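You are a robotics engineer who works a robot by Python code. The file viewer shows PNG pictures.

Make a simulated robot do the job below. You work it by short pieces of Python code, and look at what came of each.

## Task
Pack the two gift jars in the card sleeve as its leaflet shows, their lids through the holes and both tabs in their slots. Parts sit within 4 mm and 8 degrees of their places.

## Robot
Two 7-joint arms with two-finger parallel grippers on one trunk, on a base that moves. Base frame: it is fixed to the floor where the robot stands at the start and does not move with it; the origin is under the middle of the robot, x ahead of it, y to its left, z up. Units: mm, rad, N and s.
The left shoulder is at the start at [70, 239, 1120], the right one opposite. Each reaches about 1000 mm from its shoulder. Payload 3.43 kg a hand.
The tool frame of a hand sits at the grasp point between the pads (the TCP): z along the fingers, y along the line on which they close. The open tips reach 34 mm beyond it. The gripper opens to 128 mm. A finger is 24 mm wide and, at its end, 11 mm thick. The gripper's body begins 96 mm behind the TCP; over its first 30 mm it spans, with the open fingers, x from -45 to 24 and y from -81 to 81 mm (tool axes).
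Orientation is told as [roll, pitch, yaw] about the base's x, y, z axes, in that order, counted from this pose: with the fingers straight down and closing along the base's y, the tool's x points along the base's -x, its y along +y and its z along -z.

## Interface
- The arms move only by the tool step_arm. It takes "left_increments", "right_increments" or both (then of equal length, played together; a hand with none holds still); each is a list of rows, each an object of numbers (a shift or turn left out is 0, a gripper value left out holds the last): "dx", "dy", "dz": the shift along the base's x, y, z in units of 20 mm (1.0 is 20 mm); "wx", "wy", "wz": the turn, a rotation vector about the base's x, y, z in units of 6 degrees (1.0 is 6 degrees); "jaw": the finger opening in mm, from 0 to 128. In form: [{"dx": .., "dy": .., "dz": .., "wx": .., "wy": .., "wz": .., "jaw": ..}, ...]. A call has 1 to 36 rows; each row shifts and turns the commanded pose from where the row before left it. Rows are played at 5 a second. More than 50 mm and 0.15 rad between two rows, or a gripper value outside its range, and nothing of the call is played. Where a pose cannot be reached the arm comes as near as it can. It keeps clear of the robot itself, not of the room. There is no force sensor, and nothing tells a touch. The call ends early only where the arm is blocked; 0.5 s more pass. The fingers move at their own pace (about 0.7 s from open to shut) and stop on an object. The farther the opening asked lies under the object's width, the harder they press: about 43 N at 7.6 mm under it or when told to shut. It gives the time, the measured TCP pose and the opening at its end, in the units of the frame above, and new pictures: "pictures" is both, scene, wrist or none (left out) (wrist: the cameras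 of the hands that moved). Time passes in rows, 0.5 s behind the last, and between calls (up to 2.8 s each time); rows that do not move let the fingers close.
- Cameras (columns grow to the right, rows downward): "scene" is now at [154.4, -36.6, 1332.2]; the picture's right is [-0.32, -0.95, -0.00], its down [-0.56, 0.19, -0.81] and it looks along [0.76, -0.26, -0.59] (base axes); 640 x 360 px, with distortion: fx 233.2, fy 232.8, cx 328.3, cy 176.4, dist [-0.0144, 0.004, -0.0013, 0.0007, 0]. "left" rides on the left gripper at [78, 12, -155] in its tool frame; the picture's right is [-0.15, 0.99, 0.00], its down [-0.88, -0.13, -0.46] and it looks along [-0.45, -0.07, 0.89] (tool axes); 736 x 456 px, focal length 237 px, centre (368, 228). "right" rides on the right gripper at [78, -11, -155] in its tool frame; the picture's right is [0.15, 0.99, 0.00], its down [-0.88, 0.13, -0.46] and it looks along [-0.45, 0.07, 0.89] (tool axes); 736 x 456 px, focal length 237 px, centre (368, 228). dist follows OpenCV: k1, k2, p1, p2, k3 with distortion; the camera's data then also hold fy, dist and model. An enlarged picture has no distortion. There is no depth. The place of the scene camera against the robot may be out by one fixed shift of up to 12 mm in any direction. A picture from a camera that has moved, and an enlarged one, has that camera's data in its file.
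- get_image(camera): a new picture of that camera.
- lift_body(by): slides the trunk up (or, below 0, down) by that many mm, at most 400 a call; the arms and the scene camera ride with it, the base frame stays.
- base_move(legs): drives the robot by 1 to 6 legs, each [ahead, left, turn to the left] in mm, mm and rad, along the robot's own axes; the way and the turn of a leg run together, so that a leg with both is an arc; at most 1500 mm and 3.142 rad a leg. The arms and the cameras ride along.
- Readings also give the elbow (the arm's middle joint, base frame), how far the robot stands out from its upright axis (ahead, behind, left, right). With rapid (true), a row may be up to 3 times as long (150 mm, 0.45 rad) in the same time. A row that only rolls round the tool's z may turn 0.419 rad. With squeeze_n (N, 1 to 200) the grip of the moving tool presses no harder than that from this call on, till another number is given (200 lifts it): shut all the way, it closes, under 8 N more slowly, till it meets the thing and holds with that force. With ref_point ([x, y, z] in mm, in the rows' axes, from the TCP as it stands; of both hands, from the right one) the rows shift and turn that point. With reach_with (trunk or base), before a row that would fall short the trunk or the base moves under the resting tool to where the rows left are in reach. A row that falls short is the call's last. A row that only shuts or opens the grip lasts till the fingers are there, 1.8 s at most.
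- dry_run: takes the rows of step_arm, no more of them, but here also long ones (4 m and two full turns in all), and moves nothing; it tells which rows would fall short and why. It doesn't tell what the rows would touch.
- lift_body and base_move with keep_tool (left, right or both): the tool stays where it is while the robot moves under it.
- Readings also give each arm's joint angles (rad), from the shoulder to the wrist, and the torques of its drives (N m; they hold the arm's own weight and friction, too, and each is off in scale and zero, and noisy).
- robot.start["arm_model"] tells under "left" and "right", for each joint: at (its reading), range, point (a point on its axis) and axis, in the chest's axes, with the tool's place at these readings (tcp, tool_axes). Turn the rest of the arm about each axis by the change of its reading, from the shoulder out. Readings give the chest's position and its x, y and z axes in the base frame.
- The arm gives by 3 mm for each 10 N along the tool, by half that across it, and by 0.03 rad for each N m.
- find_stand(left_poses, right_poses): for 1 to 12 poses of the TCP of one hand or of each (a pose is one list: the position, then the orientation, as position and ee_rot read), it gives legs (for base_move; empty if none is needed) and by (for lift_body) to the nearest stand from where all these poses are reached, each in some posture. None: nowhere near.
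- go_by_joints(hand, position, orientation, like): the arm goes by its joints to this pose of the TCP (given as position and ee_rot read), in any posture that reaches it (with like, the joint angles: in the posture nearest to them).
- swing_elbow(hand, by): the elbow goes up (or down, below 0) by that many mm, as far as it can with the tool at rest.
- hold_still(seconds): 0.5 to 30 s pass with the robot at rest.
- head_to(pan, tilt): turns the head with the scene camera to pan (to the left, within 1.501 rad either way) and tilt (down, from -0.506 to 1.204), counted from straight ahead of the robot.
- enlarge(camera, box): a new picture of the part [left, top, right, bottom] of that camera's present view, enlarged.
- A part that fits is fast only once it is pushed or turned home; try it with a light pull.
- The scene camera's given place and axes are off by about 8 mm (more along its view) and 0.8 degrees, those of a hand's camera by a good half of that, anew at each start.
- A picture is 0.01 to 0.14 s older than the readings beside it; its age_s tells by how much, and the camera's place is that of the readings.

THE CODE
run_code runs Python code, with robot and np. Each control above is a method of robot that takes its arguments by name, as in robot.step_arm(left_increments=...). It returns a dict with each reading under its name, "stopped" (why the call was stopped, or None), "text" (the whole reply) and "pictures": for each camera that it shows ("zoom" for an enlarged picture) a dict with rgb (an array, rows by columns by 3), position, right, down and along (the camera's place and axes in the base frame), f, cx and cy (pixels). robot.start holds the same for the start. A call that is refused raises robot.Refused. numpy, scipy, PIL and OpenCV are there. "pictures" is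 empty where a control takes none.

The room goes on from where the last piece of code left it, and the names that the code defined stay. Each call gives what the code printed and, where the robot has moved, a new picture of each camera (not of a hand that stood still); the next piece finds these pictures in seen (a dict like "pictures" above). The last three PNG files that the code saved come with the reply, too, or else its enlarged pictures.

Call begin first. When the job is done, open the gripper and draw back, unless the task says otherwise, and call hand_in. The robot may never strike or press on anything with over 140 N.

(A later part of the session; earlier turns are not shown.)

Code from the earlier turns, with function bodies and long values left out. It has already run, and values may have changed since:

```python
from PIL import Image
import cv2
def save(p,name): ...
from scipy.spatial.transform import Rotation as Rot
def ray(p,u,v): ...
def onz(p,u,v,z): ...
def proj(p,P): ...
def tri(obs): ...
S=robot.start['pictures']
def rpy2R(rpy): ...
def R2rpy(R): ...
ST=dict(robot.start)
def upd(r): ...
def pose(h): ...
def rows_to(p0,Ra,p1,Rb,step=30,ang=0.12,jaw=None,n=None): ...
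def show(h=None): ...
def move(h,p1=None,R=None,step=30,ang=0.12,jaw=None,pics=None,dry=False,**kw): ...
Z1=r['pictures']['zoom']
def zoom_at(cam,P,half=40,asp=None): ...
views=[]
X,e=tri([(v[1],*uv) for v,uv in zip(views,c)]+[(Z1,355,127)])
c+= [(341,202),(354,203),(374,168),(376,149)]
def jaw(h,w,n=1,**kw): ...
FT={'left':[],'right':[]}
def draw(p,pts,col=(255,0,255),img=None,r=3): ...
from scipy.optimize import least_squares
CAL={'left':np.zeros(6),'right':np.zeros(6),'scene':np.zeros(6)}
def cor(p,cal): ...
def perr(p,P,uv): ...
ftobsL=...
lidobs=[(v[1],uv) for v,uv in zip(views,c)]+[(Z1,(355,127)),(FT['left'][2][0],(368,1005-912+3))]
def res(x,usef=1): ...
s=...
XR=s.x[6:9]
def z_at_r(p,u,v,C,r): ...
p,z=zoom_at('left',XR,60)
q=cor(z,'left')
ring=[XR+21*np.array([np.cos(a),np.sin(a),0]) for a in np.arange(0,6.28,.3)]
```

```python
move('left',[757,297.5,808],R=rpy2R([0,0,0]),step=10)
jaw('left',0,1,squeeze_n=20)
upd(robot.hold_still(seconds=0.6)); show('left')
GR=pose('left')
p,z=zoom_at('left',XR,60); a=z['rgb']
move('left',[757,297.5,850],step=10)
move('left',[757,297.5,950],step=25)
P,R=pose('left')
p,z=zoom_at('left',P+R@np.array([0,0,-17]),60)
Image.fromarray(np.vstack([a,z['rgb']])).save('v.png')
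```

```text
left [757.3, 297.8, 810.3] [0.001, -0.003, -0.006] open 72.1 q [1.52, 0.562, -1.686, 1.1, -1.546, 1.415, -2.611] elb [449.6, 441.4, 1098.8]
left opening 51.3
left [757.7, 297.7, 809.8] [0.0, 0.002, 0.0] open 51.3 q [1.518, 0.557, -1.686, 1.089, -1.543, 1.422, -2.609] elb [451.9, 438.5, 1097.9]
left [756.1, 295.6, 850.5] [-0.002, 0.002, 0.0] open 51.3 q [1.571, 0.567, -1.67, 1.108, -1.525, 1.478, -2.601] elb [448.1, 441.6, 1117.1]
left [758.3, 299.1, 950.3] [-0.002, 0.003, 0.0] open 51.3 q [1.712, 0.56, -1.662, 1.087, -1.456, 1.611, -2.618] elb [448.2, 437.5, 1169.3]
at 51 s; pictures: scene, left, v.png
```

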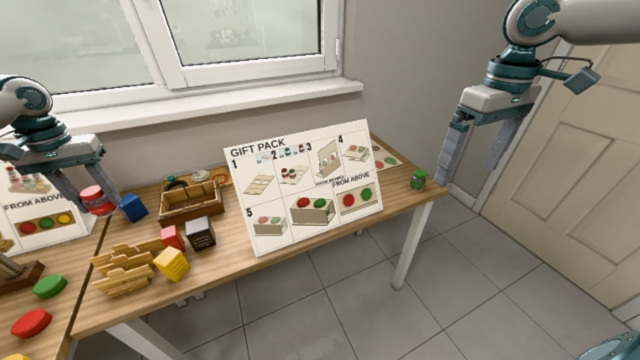

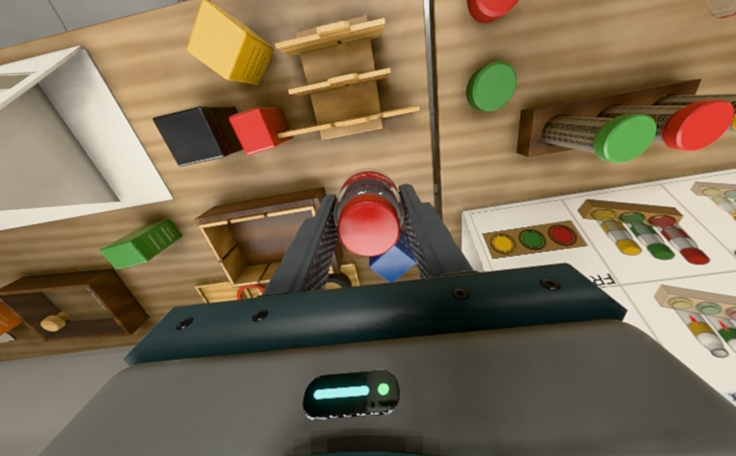

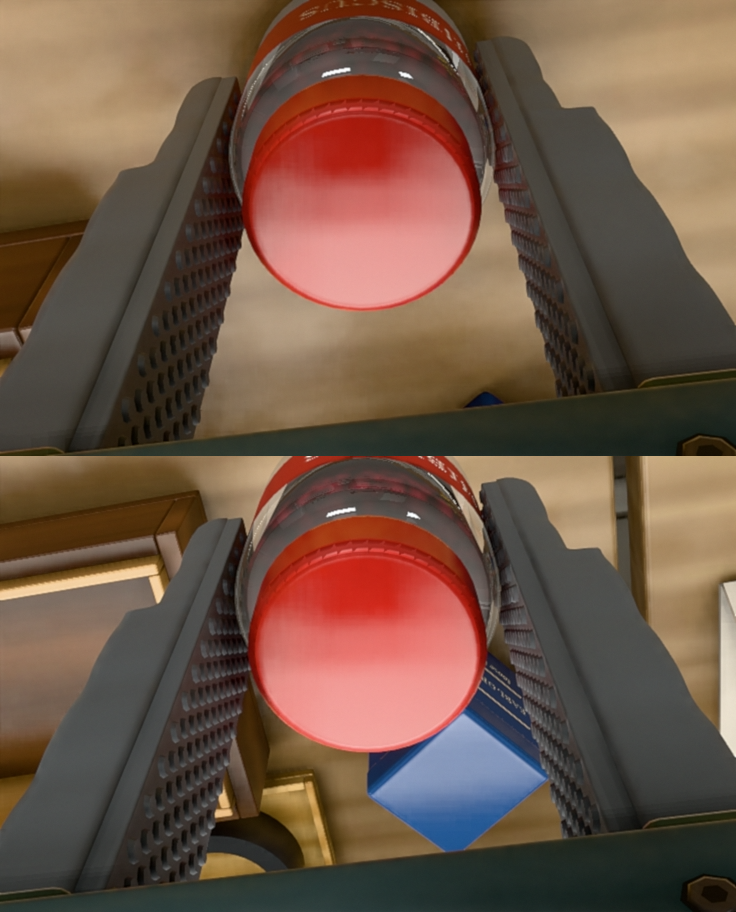

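```python
move('left',[620,280,1080],step=30)
move('left',[430,230,1130],step=30)
r=upd(robot.base_move(legs=[[0,-580,0]])); print(r['text'])
r=upd(robot.head_to(pan=0.0,tilt=0.6))
```

```text
left [619.6, 280.4, 1078.6] [-0.002, 0.003, 0.0] open 51.3 q [1.923, 0.761, -1.585, 1.609, -1.302, 1.785, -2.265] elb [382.1, 511.3, 1237.6]
left [429.0, 230.8, 1129.5] [0.0, 0.003, 0.0] open 51.3 q [2.122, 0.86, -1.494, 2.135, -0.993, 1.778, -1.791] elb [329.0, 543.1, 1281.8]
clock: 59.0
left_position: [429.7, -354.1, 1129.8]
left_ee_rot: [0.0, 0.002, 0.0]
left_opening: 51.3
left_joint angles: [2.121, 0.859, -1.494, 2.135, -0.993, 1.777, -1.791]
left_joint torques: [17.81, -5.54, 5.7, -4.22, 0.07, 0.0, -0.18]
left_elbow: [328.6, -40.7, 1282.3]
right_position: [394.6, -1040.6, 1068.4]
right_ee_rot: [0.002, 0.001, 0.0]
right_opening: 128.1
right_joint angles: [0.044, 2.059, 0.152, 2.149, 2.087, -1.461, 0.578]
right_joint torques: [11.35, 13.78, 4.25, -4.64, 0.11, 0.02, -0.1]
right_elbow: [94.8, -1199.2, 1322.7]
trunk travel left (down, up): [-599.0, 341.0]
robot x, y, heading: [1.5, -585.7, 0.001]
stands out: [476.0, 299.0, 613.0, 704.0]
chest position: [3.5, -584.5, 1118.4]
chest axes: [[1.0, 0.0004, -0.0027], [-0.0004, 1.0, 0.0011], [0.0027, -0.001, 1.0]]
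head pan, tilt: [-0.398, 0.651]
at 60 s; pictures: scene, right, left
```

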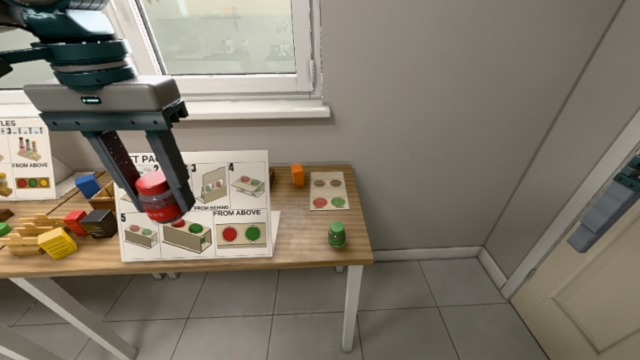

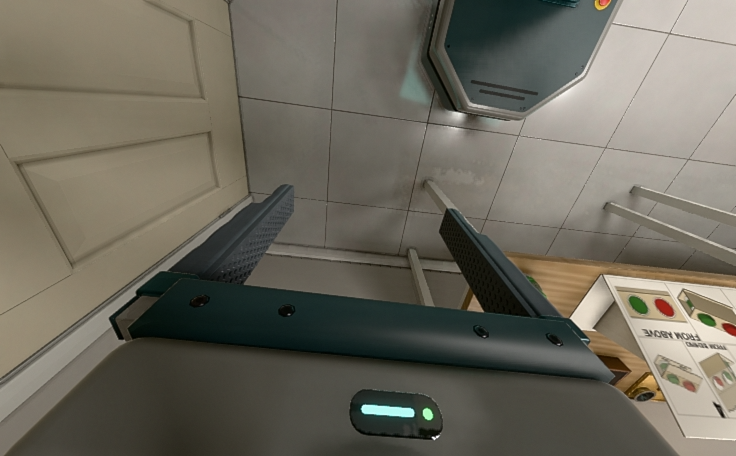

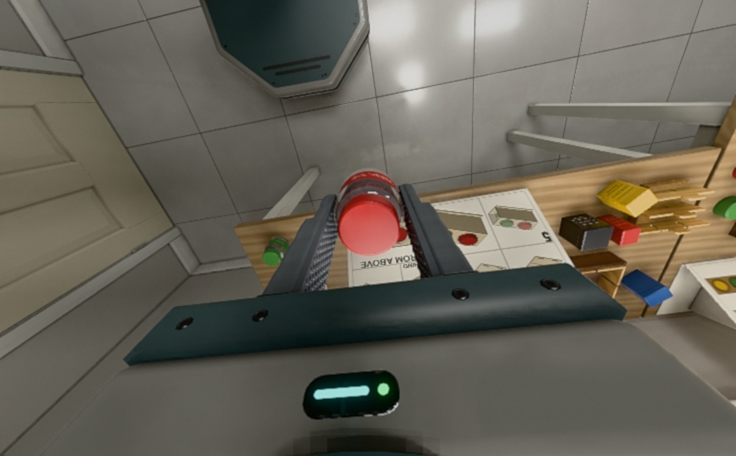

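```python
p=seen['scene']
for n,uv,z in [('corner room',(481,256),0),('wall',(380,261),0),('door',(510,302),0),('door2',(548,358),0),('leg',(346,350),0),('tableFR',(373,259),760),('tableBR',(352,164),760),('card FL',(310,210),760),('card FR',(350,208),760),('card BR',(343,171),760),('card BL',(311,172),760),('orange',(298,187),760),('stand',(280,211),760)]:
    print(n,onz(p,*uv,z))
r=robot.enlarge(camera='scene', box=[275,155,385,225]); SZ=r['pictures']['zoom']
r=robot.enlarge(camera='scene', box=[250,80,450,270])
```

```text
corner room [ 1144.301 -1614.264     0.   ]
wall [1107.943 -924.3      0.   ]
door [  834.506 -1614.009     0.   ]
door2 [  569.808 -1625.829     0.   ]
leg [ 605.224 -668.947    0.   ]
tableFR [ 575.092 -711.984  760.   ]
tableBR [1096.142 -694.506  760.   ]
card FL [ 780.461 -517.863  760.   ]
card FR [ 791.178 -662.208  760.   ]
card BR [1036.094 -649.19   760.   ]
card BL [1027.902 -506.069  760.   ]
orange [ 917.09  -460.013  760.   ]
stand [ 774.99  -410.942  760.   ]
at 60 s; pictures: 081_zoom.png, 082_zoom.png
```

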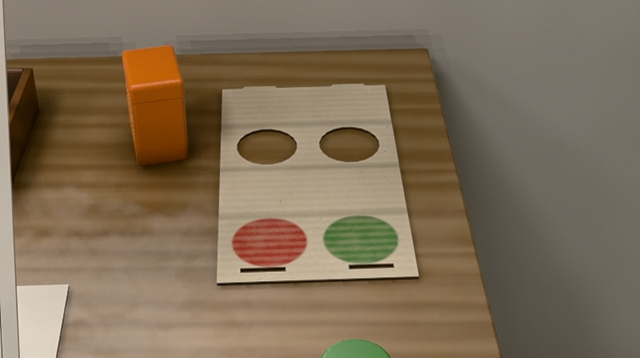

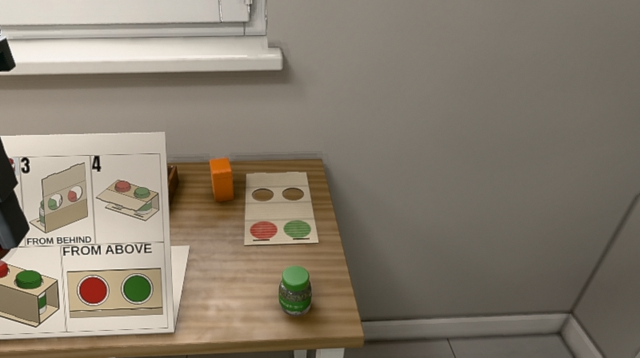

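```python
move('left',[400,-290,1150],step=30)
move('right',[420,-850,1068],step=30)
r=upd(robot.base_move(legs=[[190,-30,0]])); print(r['text'])
r=robot.dry_run(right_increments=rows_to(*pose('right'),[860,-620,960],rpy2R([0,0,0]))); print(r['text'])
```

```text
left [400.4, -290.6, 1151.2] [-0.002, 0.002, 0.0] open 51.3 q [2.178, 1.012, -1.464, 2.154, -0.932, 1.881, -1.876] elb [274.5, 1.3, 1266.3]
right [419.5, -851.6, 1069.5] [0.002, 0.001, 0.0] open 128.1 q [-0.386, 2.381, 0.653, 2.26, 2.232, -1.203, 0.986] elb [214.9, -1105.7, 1408.1]
clock: 66.2
left_position: [589.1, -319.6, 1149.8]
left_ee_rot: [-0.002, 0.003, 0.0]
left_opening: 51.3
left_joint angles: [2.178, 1.012, -1.463, 2.155, -0.932, 1.883, -1.876]
left_joint torques: [15.28, -7.37, 5.38, -3.53, 0.22, 0.09, -0.03]
left_elbow: [463.7, -27.2, 1266.3]
right_position: [607.7, -880.0, 1068.4]
right_ee_rot: [0.001, 0.003, 0.0]
right_opening: 128.1
right_joint angles: [-0.387, 2.381, 0.653, 2.26, 2.232, -1.204, 0.986]
right_joint torques: [19.09, 6.33, 3.68, -5.38, 0.14, -0.19, -0.07]
right_elbow: [406.5, -1133.1, 1407.0]
trunk travel left (down, up): [-598.0, 342.0]
robot x, y, heading: [186.5, -613.5, 0.002]
stands out: [476.0, 299.0, 658.0, 605.0]
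chest position: [193.4, -615.1, 1117.3]
chest axes: [[1.0, 0.0004, -0.0039], [-0.0004, 1.0, -0.0002], [0.0039, 0.0002, 1.0]]
head pan, tilt: [0.002, 0.6]
right hand would fall short: row 7, 8, 9, 10, 11, 12, 13 (row 7: joint 1, 2 at its end (1 is at the shoulder); short by 11.0 mm and 0.0 rad; another posture of the arm reaches the last pose; with reach_with the robot looks for a place from which the rows are in reach)
at 66 s; pictures: scene, right, left
```

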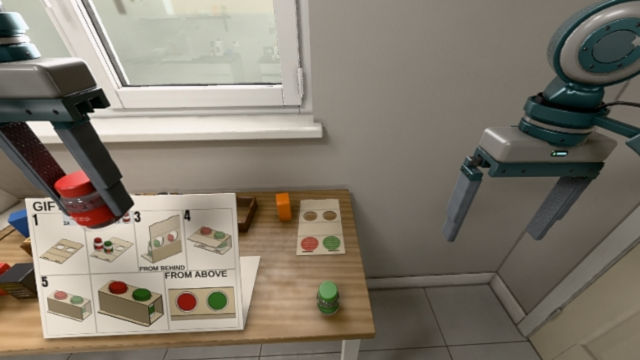

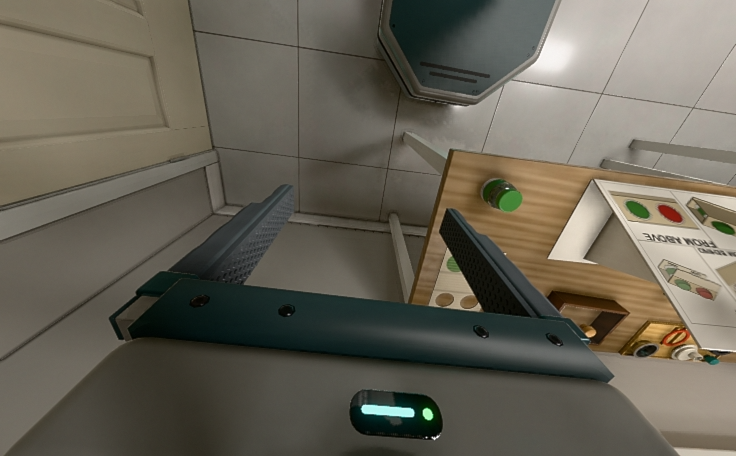

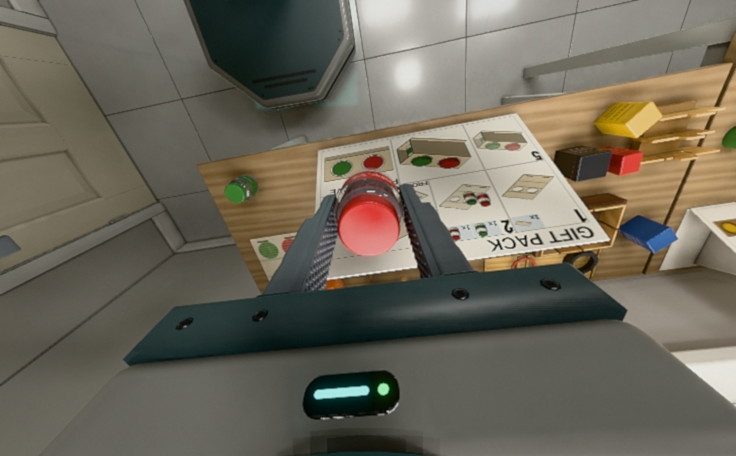

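```python
AM=robot.start['arm_model']
def chest():
    return np.array(ST['chest position'],float), np.array(ST['chest axes'],float).T
def fk(h,q,ch=None):
    m=AM[h]; Rr=np.eye(3); t=np.zeros(3); pts=[]
    for i in range(7):
        a=np.array(m['axis'][i]);a/=np.linalg.norm(a); p=np.array(m['point'][i])
        pts.append(Rr@p+t)
        Ri=Rot.from_rotvec(a*(q[i]-m['at'][i])).as_matrix()
        t=t+Rr@(p-Ri@p); Rr=Rr@Ri
    P=Rr@np.array(m['tcp'])+t; Rt=Rr@np.array(m['tool_axes']).T
    c0,Rc=chest() if ch is None else ch
    return Rc@P+c0, Rc@Rt, [Rc@p+c0 for p in pts]
for h in('left','right'):
    P,R,pts=fk(h,ST[h+'_joint angles']); print(P,pose(h)[0],R2rpy(R),pts[3],ST[h+'_elbow'])
def ik(h,P,R,q0,ch=None,w=0.02):
    rg=np.array(AM[h]['range']); q0=np.clip(q0,rg[:,0]+.06,rg[:,1]-.06)
    def f(q):
        p,r,_=fk(h,q,ch); return np.r_[(p-P)/100,Rot.from_matrix(r@R.T).as_rotvec()*3,w*(q-q0)]
    s=least_squares(f,q0,bounds=(rg[:,0]+.05,rg[:,1]-.05))
    return s.x,np.linalg.norm(s.fun[:6])
def iks(h,P,R,n=30,ch=None):
    rg=np.array(AM[h]['range']); rs=np.random.RandomState(0); out=[]
    for k in range(n):
        q,e=ik(h,np.array(P,float),R,rs.uniform(rg[:,0],rg[:,1]),ch,0.005)
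        if e<0.01: out.append((min(np.min(q-rg[:,0]),np.min(rg[:,1]-q)),q,fk(h,q,ch)[2][3]))
    out.sort(key=lambda a:-a[0]); return out
for m,q,e in iks('right',[800,-700,980],rpy2R([0,0,0]))[:14]: print(round(m,2),q,e)
```

```text
[ 585.97  -319.416 1151.276] [ 589.1 -319.6 1149.8] [-0.003  0.001  0.   ] [ 466.582  -27.161 1264.567] [463.7, -27.2, 1266.3]
[ 605.125 -879.738 1070.229] [ 607.7 -880.  1068.4] [-0.002 -0.     0.   ] [  406.321 -1132.752  1408.881] [406.5, -1133.1, 1407.0]
0.5 [ 2.076  0.363 -2.062  1.654 -1.104  1.265 -2.04 ] [ 626.889 -977.024 1303.336]
0.46 [ 1.823  0.435 -1.677  1.654 -1.343  1.551 -1.936] [  650.226 -1003.163  1215.202]
0.38 [ 1.757  0.438 -1.58   1.654 -1.396  1.624 -1.921] [  654.712 -1004.424  1192.409]
0.37 [ 1.744  0.438 -1.56   1.654  1.734 -1.639  1.223] [  655.562 -1004.449  1187.676]
0.16 [ 1.564  0.414 -1.291  1.654  1.588 -1.845  1.242] [ 664.661 -996.03  1124.34 ]
0.11 [ 1.521  0.402 -1.226  1.654 -1.591  1.897 -1.9  ] [ 666.187 -991.484 1108.889]
0.05 [ 2.33   0.146 -2.516  1.654 -0.672  0.945 -2.328] [ 587.607 -895.065 1392.553]
0.05 [ 1.472  0.384 -1.151  1.654  1.506 -1.957  1.239] [ 667.56  -985.004 1091.164]
0.05 [ 1.472  0.384 -1.151  1.654  1.506 -1.957  1.239] [ 667.56  -985.004 1091.161]
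0.05 [ 1.472  0.383 -1.15   1.654 -1.635  1.957 -1.902] [ 667.565 -984.984 1091.152]
0.05 [ 1.472  0.384 -1.151  1.654  1.506 -1.957  1.239] [ 667.559 -985.005 1091.163]
at 66 s; pictures: none, as the robot has not moved
```

```python
r=upd(robot.go_by_joints(hand='right',position=[680,-880,1070],orientation=[0,0,0],like=[1.9,0.8,-1.65,1.8,-1.3,1.6,-2.1])); print(r['stopped']); show('right')
move('right',[850,-610,960],R=rpy2R([0,0,0]),pics='both')
```

```text
None
right [680.9, -880.0, 1069.8] [0.001, -0.001, -0.002] open 128.1 q [2.093, 0.909, -1.693, 2.049, -1.157, 1.681, -1.997] elb [511.4, -1169.6, 1259.4]
right [850.0, -609.8, 960.8] [-0.001, 0.0, -0.003] open 128.1 q [1.824, 0.19, -1.761, 1.358, -1.3, 1.489, -2.005] elb [672.7, -901.2, 1217.7]
at 77 s; pictures: scene, right
```

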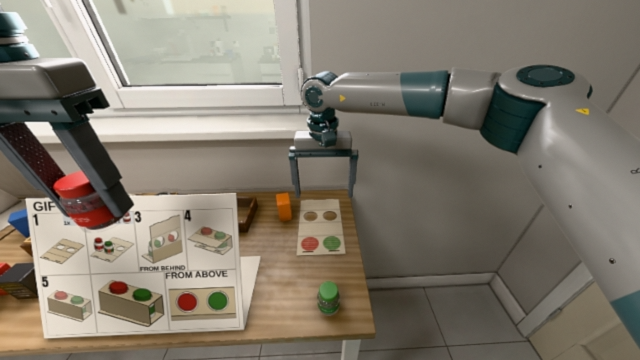

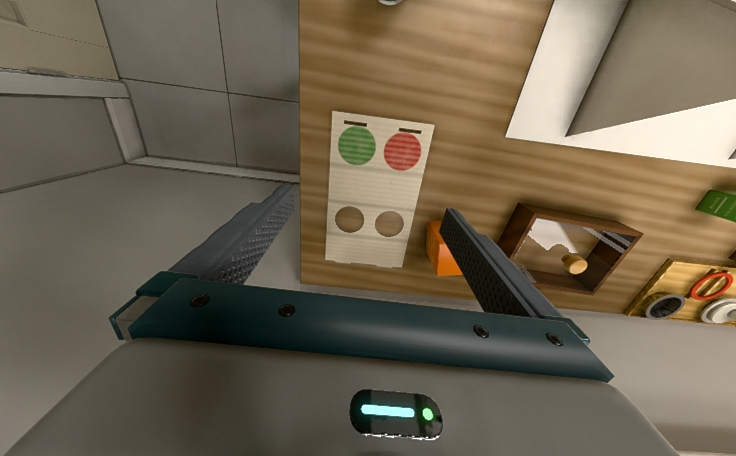

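```python
print('sill',tri([(S['scene'],381,96),(seen['scene'],322,137),(p,330,117)]) , tri([(S['scene'],381,88),(seen['scene'],322,123),(p,330,107)]))
cv=[]
def cardview():
    p=robot.get_image(camera='right')['pictures']['right']
    uv=proj(p,[[780,-510,760],[780,-670,760],[1050,-510,760],[1050,-670,760]])
    box=[int(max(0,uv[:,0].min()-8)),int(max(0,uv[:,1].min()-8)),int(min(736,uv[:,0].max()+8)),int(min(456,uv[:,1].max()+8))]
    z=robot.enlarge(camera='right',box=box)['pictures']['zoom']
    cv.append((p,z,pose('right'))); return z
cardview()
move('right',[900,-590,880],R=rpy2R([0,0,0])); cardview()
p,z1=zoom_at('right',[820,-585,760],45)
p,z2=zoom_at('right',[1000,-585,760],35)
save(cv[0][1],'a.png');save(cv[1][1],'b.png');Image.fromarray(np.vstack([z1['rgb'],z2['rgb']])).save('c.png')
```

```text
sill (array([1055.868, -590.265, 1006.254]), [4.6, 2.1, 2.6]) (array([1068.985, -590.767, 1042.667]), [1.2, 4.3, 3.3])
right [897.8, -591.3, 878.2] [-0.003, 0.001, 0.007] open 128.1 q [1.682, 0.08, -1.799, 1.108, -1.377, 1.426, -2.149] elb [685.9, -855.1, 1161.5]
at 78 s; pictures: scene, right, a.png, b.png, c.png
```

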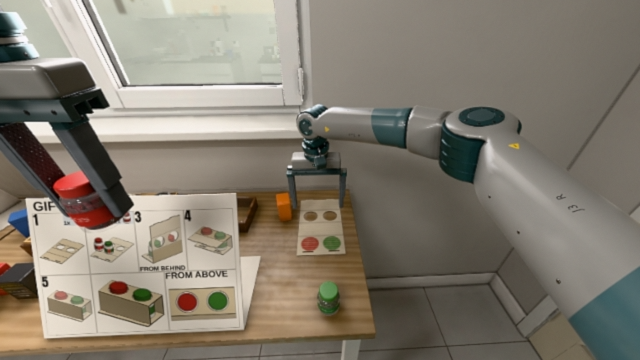

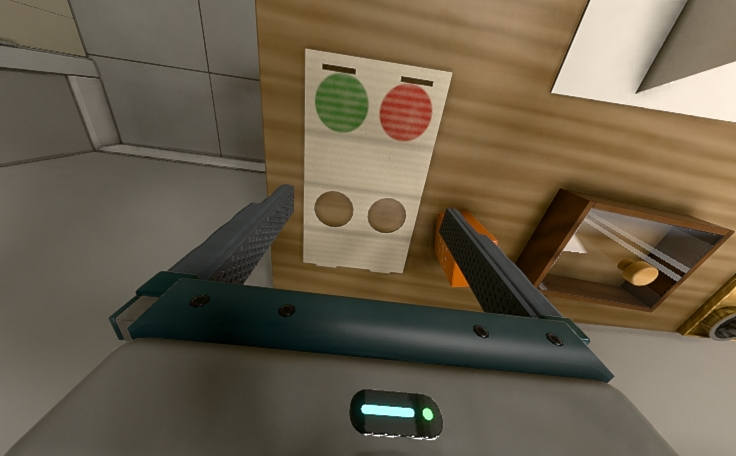

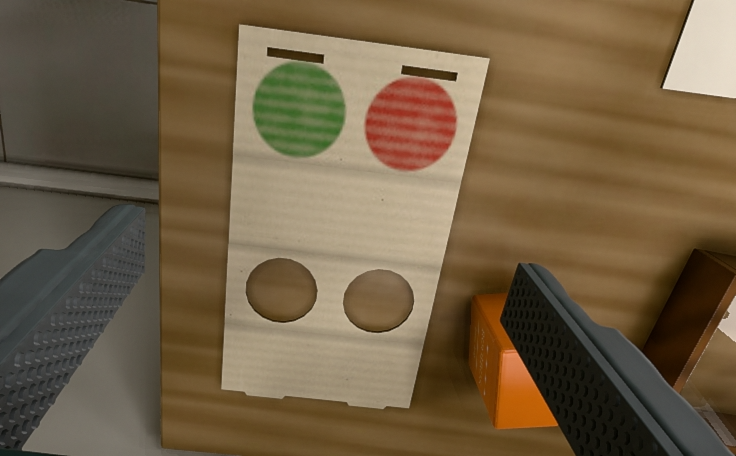

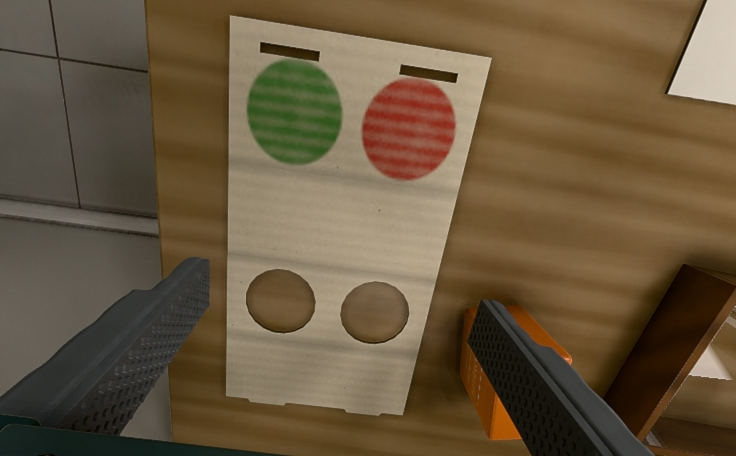

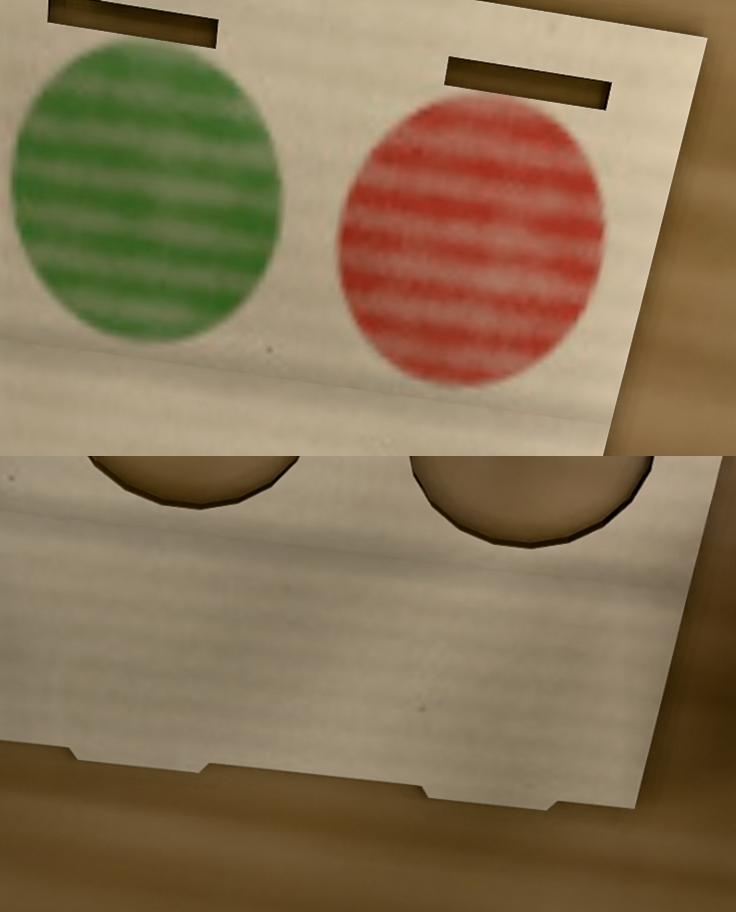

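```python
def cardview(lim=None):
    p=robot.get_image(camera='right')['pictures']['right']
    uv=proj(p,[[780,-510,760],[780,-670,760],[1050,-510,760],[1050,-670,760]])
    box=[int(max(0,uv[:,0].min()-8)),int(max(0,uv[:,1].min()-8)),int(min(736,uv[:,0].max()+8)),int(min(456,uv[:,1].max()+8))]
    z=robot.enlarge(camera='right',box=box)['pictures']['zoom']
    cv.append((p,z,pose('right'))); return z
for w in [0,40,80]:
    jaw('right',w,2)
    z=robot.enlarge(camera='right',box=[288,160,448,260])['pictures']['zoom']
    FT['right'].append((z,pose('right'),ST['right_opening']))
jaw('right',0)
move('right',[900,-590,930],R=rpy2R([0,0,0.8]))
move('right',[900,-500,950],R=rpy2R([0,0,1.57])); cardview()
move('right',[880,-560,920],R=rpy2R([0,0,1.57])); cardview()
move('right',[790,-590,930],R=rpy2R([0,0,3.0])); cardview()
move('right',[800,-590,880],R=rpy2R([0,0,3.1])); cardview()
Image.fromarray(np.vstack([np.hstack([cv[2][1]['rgb'],cv[3][1]['rgb']]),np.hstack([cv[4][1]['rgb'],cv[5][1]['rgb']])])).save('a.png')
ims=[]
for z,(P,R),w in FT['right']:
    pts=[P+R@np.array([x,s*w/2,34]) for x in(-12,12) for s in(-1,1)]
    ims.append(draw(z,pts))
Image.fromarray(np.vstack(ims)).save('v.png')
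```

```text
right opening 0.0
right opening 39.9
right opening 80.2
right opening 0.0
right [900.7, -588.3, 932.0] [0.0, 0.002, 0.797] open 0.0 q [1.724, 0.075, -1.714, 1.075, -1.375, 1.527, -2.955] elb [682.9, -851.6, 1180.4]
right [901.0, -582.3, 933.5] [0.002, 0.004, 0.859] open 0.0 q [1.618, 0.061, -1.478, 1.056, -1.578, 1.676, -3.004] elb [688.7, -845.6, 1140.6]
right [900.9, -582.0, 933.5] [0.0, 0.004, 0.858] open 0.0 q [1.618, 0.061, -1.48, 1.056, -1.578, 1.676, -3.004] elb [688.7, -845.6, 1140.6]
right [900.9, -582.0, 933.3] [0.0, 0.004, 0.858] open 0.0 q [1.618, 0.059, -1.48, 1.056, -1.578, 1.676, -3.004] elb [688.7, -845.6, 1140.6]
right [901.2, -581.9, 933.2] [0.0, 0.004, 0.858] open 0.0 q [1.618, 0.059, -1.48, 1.054, -1.578, 1.676, -3.004] elb [685.3, -847.5, 1138.1]
at 86 s; pictures: scene, right, a.png, v.png
```

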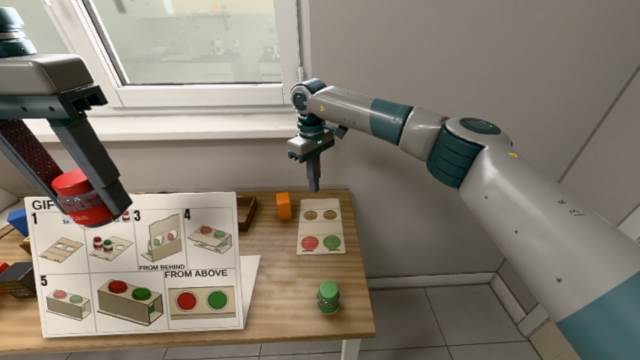

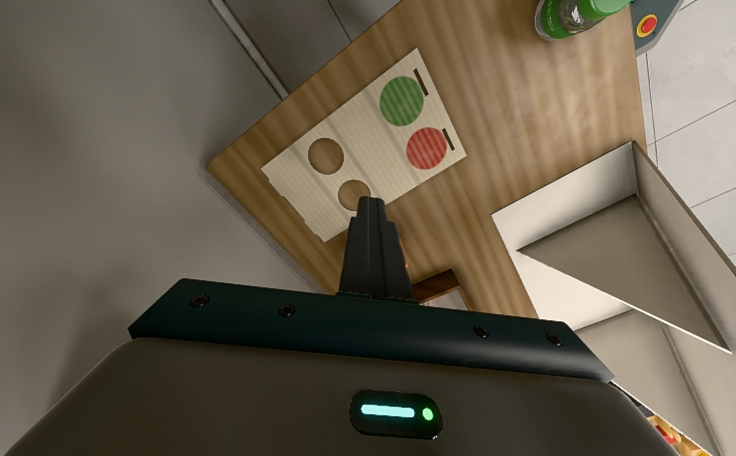

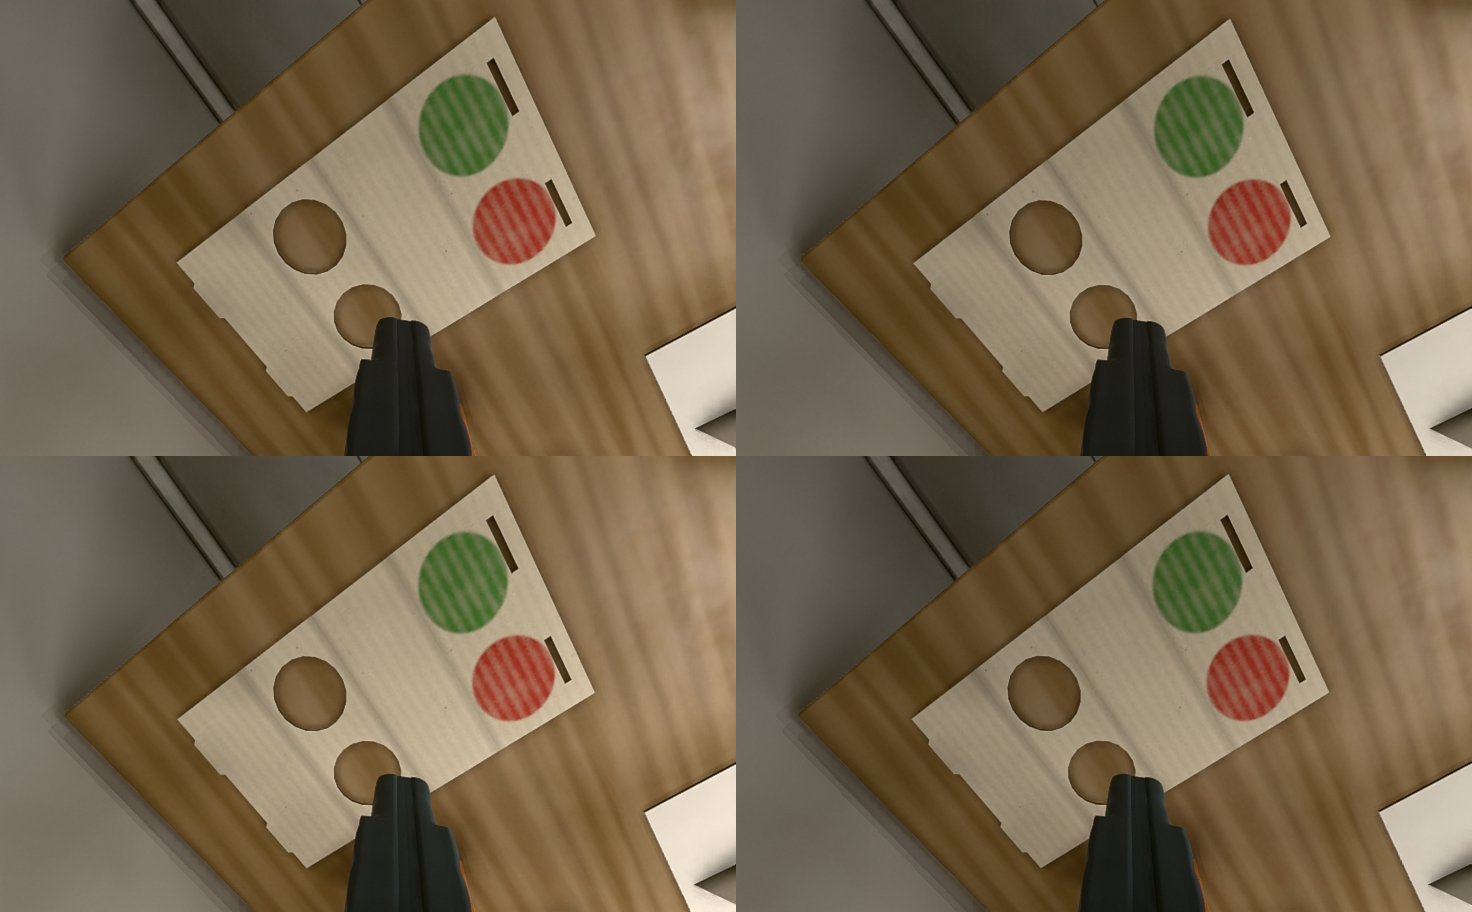

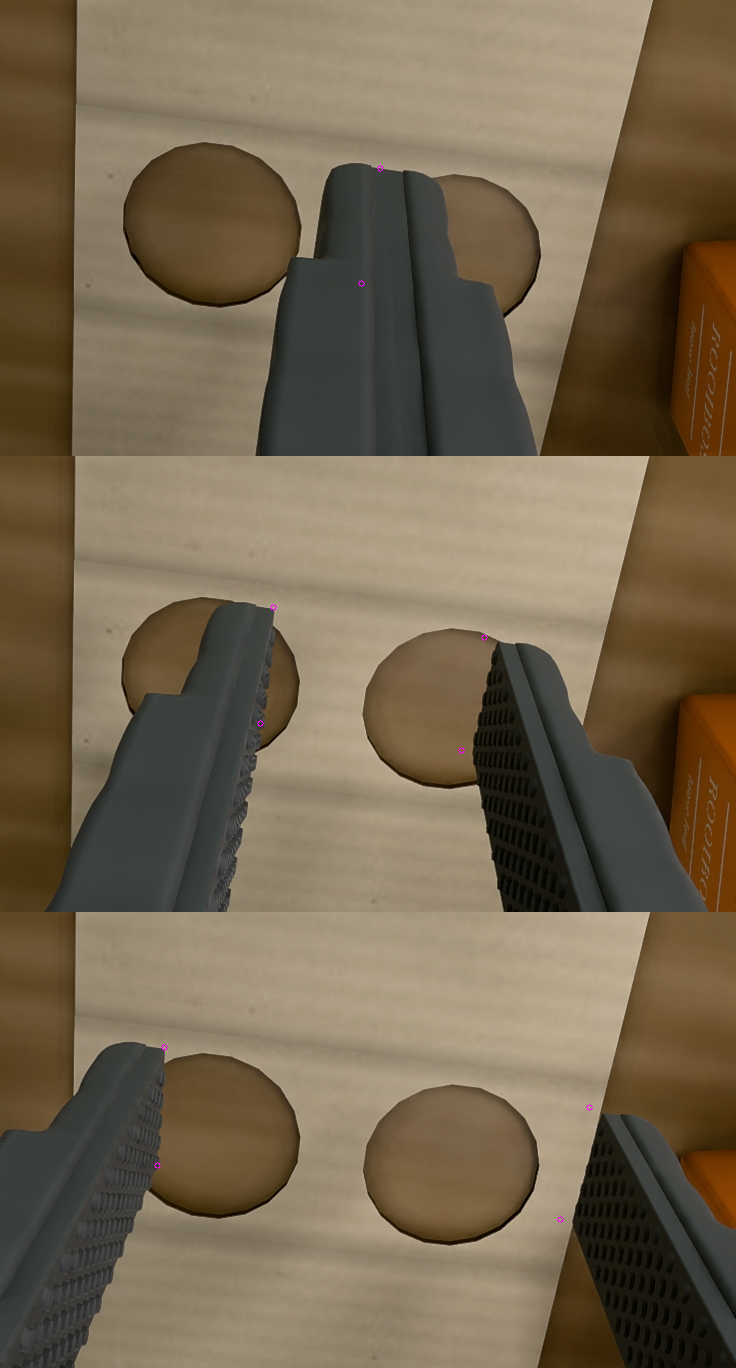

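```python
def move(h,p1=None,R=None,step=30,ang=0.12,jaw=None,pics=None,dry=False,tol=6,quiet=False,**kw):
    p0,Ra=pose(h)
    if p1 is None: p1=p0
    if R is None: R=Ra
    rows=rows_to(p0,Ra,p1,R,step,ang,jaw)
    if dry:
        r=robot.dry_run(**{h+'_increments':rows[:36]}); print(r['text']); return r
    for i in range(0,len(rows),36):
        a={h+'_increments':rows[i:i+36]}; a.update(kw)
        if pics: a['pictures']=pics
        r=upd(robot.step_arm(**a))
        if r['stopped']: show(h); raise RuntimeError('STOPPED '+str(r['stopped']))
    if not quiet: show(h)
    p,Rn=pose(h)
    if np.linalg.norm(p-p1)>tol or Rot.from_matrix(Rn@R.T).magnitude()>0.05:
        print(r['text']); raise RuntimeError('short')
    return r
cv=cv[:3]
move('right',[900,-590,930],R=rpy2R([0,0,0]),jaw=128)
move('right',[900,-620,930],R=rpy2R([0,0,-1.57])); cardview()
move('right',[900,-690,890],R=rpy2R([0,0,-1.57])); cardview()
move('right',[860,-590,940],R=rpy2R([0,0,-3.0])); cardview()
move('right',[830,-590,890],R=rpy2R([0,0,-3.1])); cardview()
Image.fromarray(np.vstack([np.hstack([cv[3][1]['rgb'],cv[4][1]['rgb']]),np.hstack([cv[5][1]['rgb'],cv[6][1]['rgb']])])).save('a.png')
```

```text
right [899.8, -590.3, 929.5] [-0.002, 0.002, -0.001] open 127.8 q [1.613, 0.086, -1.484, 1.091, -1.58, 1.672, -2.133] elb [688.1, -857.1, 1132.5]
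right [898.6, -620.8, 929.6] [-0.001, -0.001, -1.57] open 127.8 q [1.602, 0.152, -1.461, 1.152, -1.592, 1.688, -0.571] elb [684.7, -885.0, 1131.1]
right [897.6, -689.6, 889.9] [-0.003, -0.002, -1.57] open 127.8 q [1.546, 0.3, -1.482, 1.272, -1.621, 1.642, -0.604] elb [678.1, -948.4, 1109.3]
right [863.8, -590.5, 942.0] [0.005, -0.007, -3.001] open 127.8 q [1.609, 0.133, -1.44, 1.253, -1.578, 1.716, 0.984] elb [689.1, -875.2, 1136.1]
right [829.7, -588.6, 889.9] [0.002, 0.005, -3.097] open 127.8 q [1.497, 0.176, -1.445, 1.431, -1.669, 1.669, 1.201] elb [684.9, -897.4, 1099.7]
at 97 s; pictures: scene, right, a.png
```

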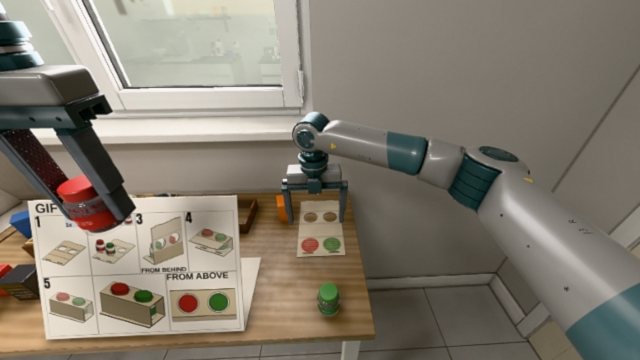

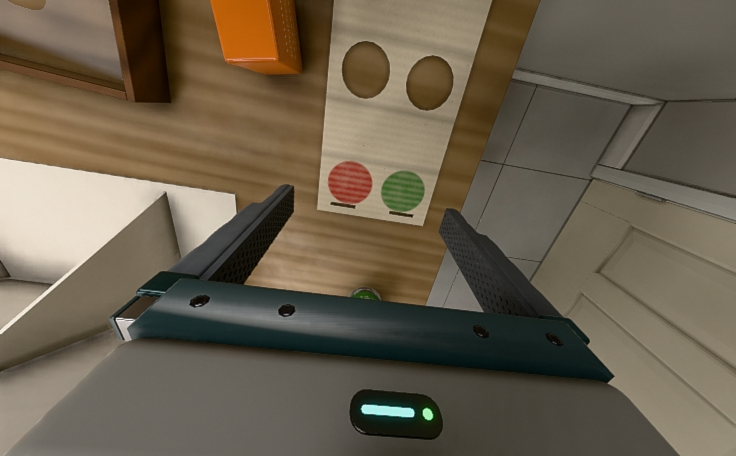

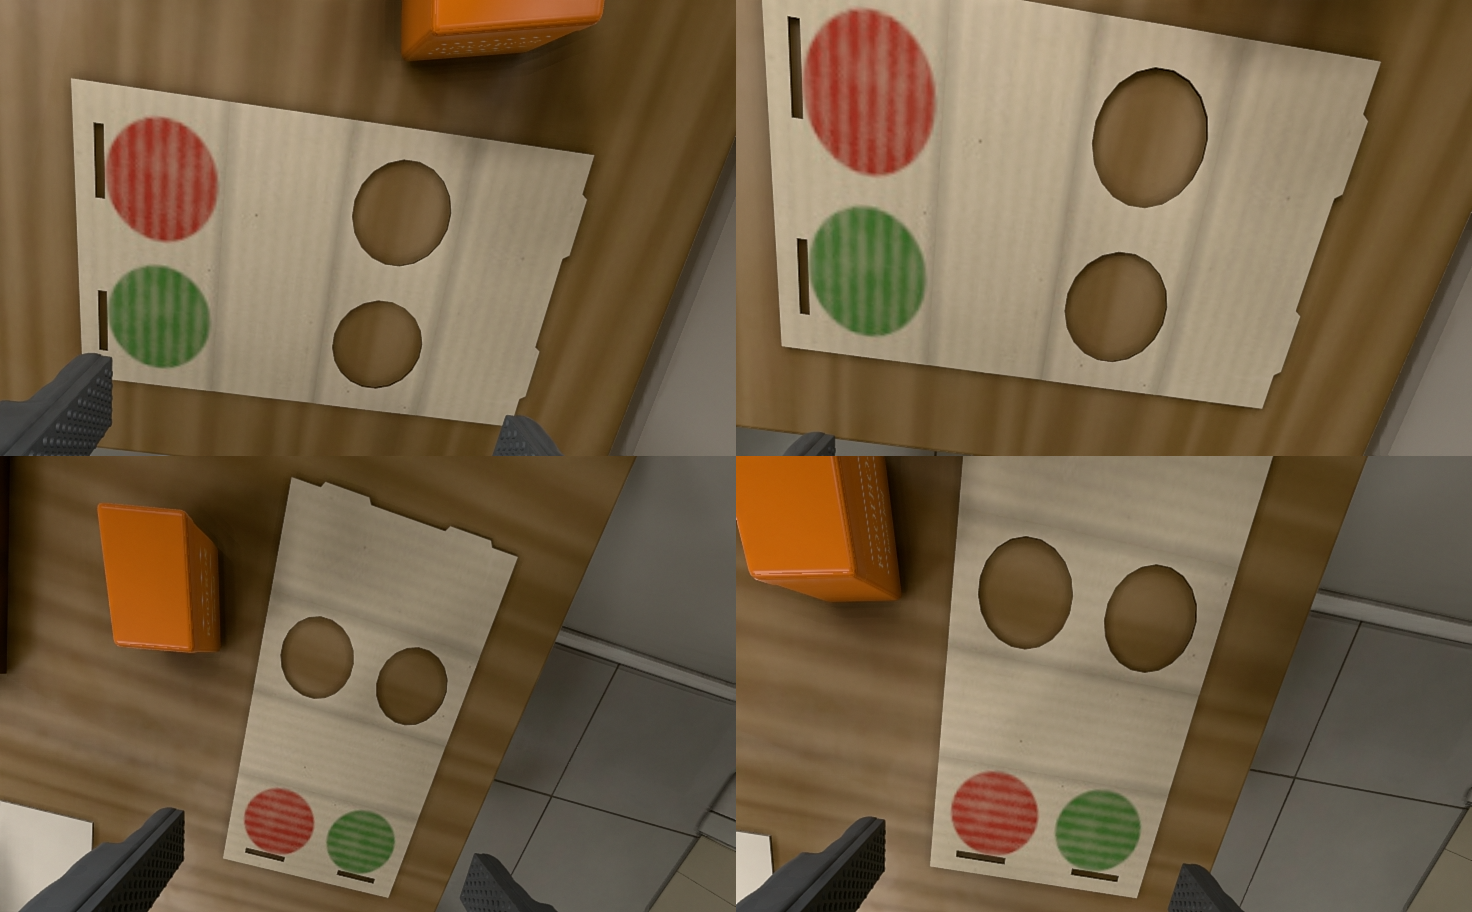

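```python
obs={0:dict(FR=(239,25),FL=(490,58),BR=(221,389),BL=(409,408)),
1:dict(FR=(230,15),FL=(492,58),BR=(226,396),BL=(403,415)),
2:dict(FR=(495,17),FL=(596,236),BR=(177,263),BL=(306,412)),
3:dict(FL=(71,78),BL=(595,155)),
4:dict(FR=(46,346),BL=(645,62),BR=(526,409)),
5:dict(FL=(223,402),FR=(389,442),BL=(291,21),BR=(518,101)),
6:dict(FL=(194,410),FR=(401,442))}
names=['FL','FR','BL','BR']
ftobsR=[(0,12,0,(387,169)),(1,12,-1,(274,153)),(1,12,1,(498,186)),(1,-12,1,(473,300)),(2,12,-1,(164,136)),(2,12,1,(603,201)),(2,-12,1,(573,312))]
def res(x,usef=1):
    cal=x[:6]; Xs=x[6:18].reshape(4,3); r=[]
    for i,o in obs.items():
        q=cor(cv[i][1],cal)
        for n,uv in o.items(): r+=list(perr(q,Xs[names.index(n)],uv)/0.6)
    for i,xx,s,uv in ftobsR:
        z,(P,R),w=FT['right'][i]
        r+=list(usef*perr(cor(z,cal),P+R@np.array([xx,s*(w/2+x[18]),34]),uv)/0.7)
    r+=list(cal[:3]/4)+list(cal[3:]/7)+[x[18]/1]
    return np.array(r)
x0=np.r_[np.zeros(6),[780,-518,760,790,-662,760,1028,-506,760,1036,-650,760],0]
for uf in (0,1):
    s=least_squares(res,x0,args=(uf,)); print(s.x[:6],s.x[18],'\n',s.x[6:18].reshape(4,3), np.sqrt(np.mean(s.fun**2))); print(s.fun)
CAL['right']=s.x[:6]; CC=s.x[6:18].reshape(4,3)
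def ortho(q,z,x0,x1,y0,y1,sc=4,O=None,A=None):
    # rows: x from x1 (top) to x0; cols: y from y1 (left) to y0
    xs=x1-np.arange(int((x1-x0)*sc))/sc; ys=y1-np.arange(int((y1-y0)*sc))/sc
    Xg,Yg=np.meshgrid(xs,ys,indexing='ij'); P=np.stack([Xg.ravel(),Yg.ravel(),np.full(Xg.size,z)],1)
    if O is not None: P=P@A.T+O
    uv=proj(q,P).astype(np.float32)
    return cv2.remap(q['rgb'],uv[:,0].reshape(Xg.shape),uv[:,1].reshape(Xg.shape),cv2.INTER_CUBIC)
O=(CC[0]+CC[1])/2; ax=(CC[2]+CC[3])/2-O; print('len',np.linalg.norm(ax),'wid',np.linalg.norm(CC[0]-CC[1]),np.linalg.norm(CC[2]-CC[3]),'yaw',np.arctan2(ax[1],ax[0]))
ax/=np.linalg.norm(ax); ay=np.cross([0,0,1],ax); ay/=np.linalg.norm(ay); A=np.stack([ax,ay,np.cross(ax,ay)],1)
Image.fromarray(np.hstack([ortho(cor(cv[i][1],'right'),0,-10,270,-80,80,4,O,A) for i in (1,4)])).save('a.png')
```

```text
[ -3.428  -0.889  -0.821  -2.965  11.016 -18.981] 0.0 
 [[ 776.662 -533.012  765.342]
 [ 782.938 -672.543  765.392]
 [1018.64  -522.327  764.301]
 [1024.681 -661.974  764.615]] 1.0764715924151982
[ 1.344 -1.403  1.32  -0.664  1.859 -0.572  1.067 -0.74   0.258  1.754
 -0.342  1.176 -0.113  0.396 -1.491  0.876 -2.064 -0.918 -1.576 -0.945
 -2.691 -0.789 -1.538 -0.428  1.589 -1.701  1.927 -1.471 -0.495 -0.486
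 -0.664 -0.642  0.019 -1.031  0.256  2.056 -0.981  0.942  0.929  1.429
 -0.292  0.758  0.896  1.743  0.732  0.952  0.     0.     0.    -0.
 -0.    -0.    -0.    -0.     0.    -0.    -0.     0.    -0.    -0.
 -0.857 -0.222 -0.205 -0.424  1.574 -2.712  0.   ]
[ -3.089  -1.025  -0.383  -2.75    9.837 -18.388] 1.3478504545139887 
 [[ 776.759 -532.937  764.988]
 [ 782.881 -672.449  764.913]
 [1018.726 -522.487  763.846]
 [1024.562 -662.092  764.3  ]] 1.1125505369350384
[ 1.445 -1.399  1.438 -0.634  1.989 -0.531  1.17  -0.654  0.142  1.785
 -0.446  1.129 -0.2    0.411 -1.595  0.934 -2.168 -0.961 -1.542 -0.939
 -2.657 -0.803 -1.601 -0.482  1.574 -1.613  1.955 -1.445 -0.642 -0.535
 -0.838 -0.742 -0.095 -1.032  0.279  2.035 -0.955  0.917  0.937  1.38
 -0.252  0.698  0.78   1.692  0.639  0.903  0.351  0.539  0.272 -0.562
  0.317  0.286 -0.166 -0.217  0.658 -0.867 -0.029  0.6   -0.543  0.511
 -0.772 -0.256 -0.096 -0.393  1.405 -2.627  1.348]
len 242.04885796961779 wid 139.64626035924832 139.72734821072928 yaw 0.04299228826716417
at 97 s; pictures: a.png
```

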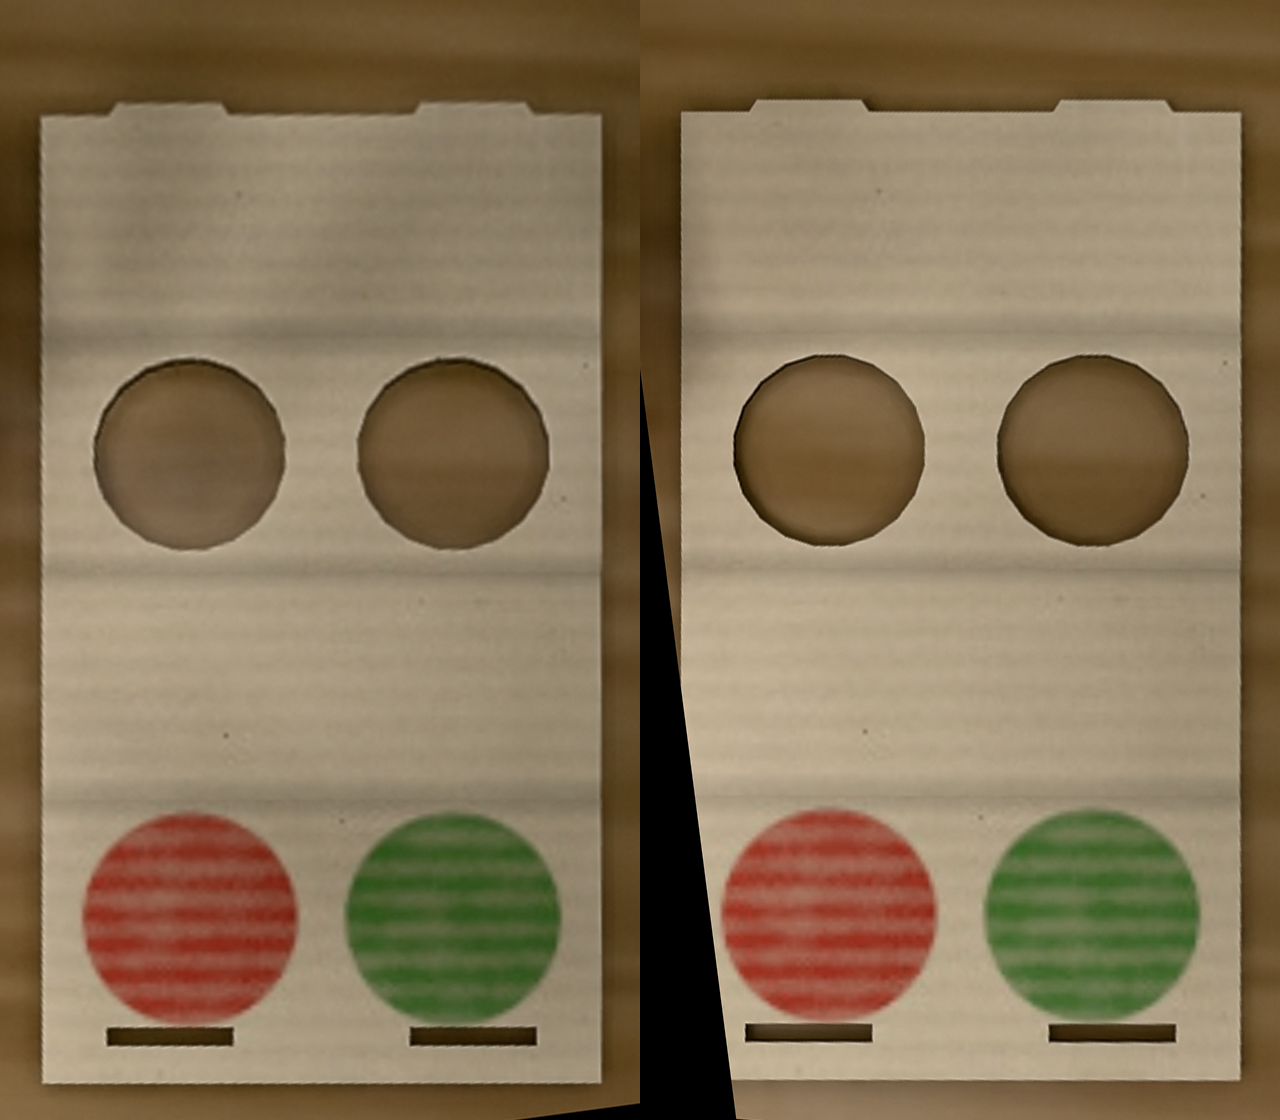

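```python
Q=[cor(c_[1],'right') for c_ in cv]; F=[cor(c_[0],'right') for c_ in cv]
# table edge: intersect for different z
for z in (758,761,764):
    print(z,[onz(Q[i],*uv,z)[:2] for i,uv in [(0,(159,20)),(0,(162,446)),(1,(146,10)),(1,(172,440)),(2,(64,258)),(2,(360,5)),(4,(30,430)),(5,(440,452)),(5,(632,5)),(6,(625,10))]])
print('tin top',tri([(Q[5],191,195),(Q[6],121,115),(Q[3],432,32)]),tri([(Q[5],114,190),(Q[6],14,118)]),tri([(Q[5],185,55),(Q[3],603,20)]))
print('tin bottom',tri([(Q[5],219,195),(Q[6],165,143),(Q[3],404,60)]))
print('stand corner',tri([(Q[0],663,88),(Q[1],667,94),(Q[2],645,355),(Q[5],93,366)]))
move('right',[830,-590,900],R=rpy2R([0,0,-1.57]))
move('right',[700,-620,920],R=rpy2R([0,0,0]),pics='both')
```

```text
758 [array([ 788.733, -718.   ]), array([1091.84 , -705.428]), array([ 786.936, -718.133]), array([1082.794, -705.937]), array([1090.167, -703.586]), array([ 842.102, -715.463]), array([ 771.615, -719.302]), array([ 784.388, -720.873]), array([1085.665, -703.974]), array([1019.628, -706.974])]
761 [array([ 788.576, -717.235]), array([1089.153, -704.768]), array([ 787.279, -716.924]), array([1079.93, -704.86]), array([1088.091, -703.104]), array([ 842.266, -714.873]), array([ 772.79 , -718.179]), array([ 785.762, -719.501]), array([1084.382, -702.751]), array([1018.43 , -705.556])]
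764 [array([ 788.419, -716.469]), array([1086.466, -704.107]), array([ 787.622, -715.715]), array([1077.065, -703.783]), array([1086.016, -702.622]), array([ 842.431, -714.283]), array([ 773.964, -717.056]), array([ 787.136, -718.13 ]), array([1083.098, -701.529]), array([1017.231, -704.137])]
tin top (array([ 921.211, -500.884,  832.682]), [1.0, 1.5, 1.3]) (array([ 912.557, -465.813,  841.706]), [0.6, 0.6]) (array([ 976.471, -488.032,  832.555]), [0.4, 0.4])
tin bottom (array([ 921.053, -501.145,  763.725]), [0.8, 0.1, 1.0])
stand corner (array([ 775.462, -429.944,  761.742]), [0.8, 0.7, 0.7, 0.7])
right [829.0, -590.8, 900.4] [-0.005, -0.001, -1.575] open 127.8 q [1.534, 0.182, -1.47, 1.424, -1.62, 1.66, -0.326] elb [686.7, -899.3, 1112.5]
right [701.0, -620.9, 919.6] [-0.001, 0.003, 0.005] open 127.8 q [1.545, 0.318, -1.445, 1.925, -1.555, 1.689, -1.539] elb [675.9, -955.4, 1116.6]
at 103 s; pictures: scene, right
```

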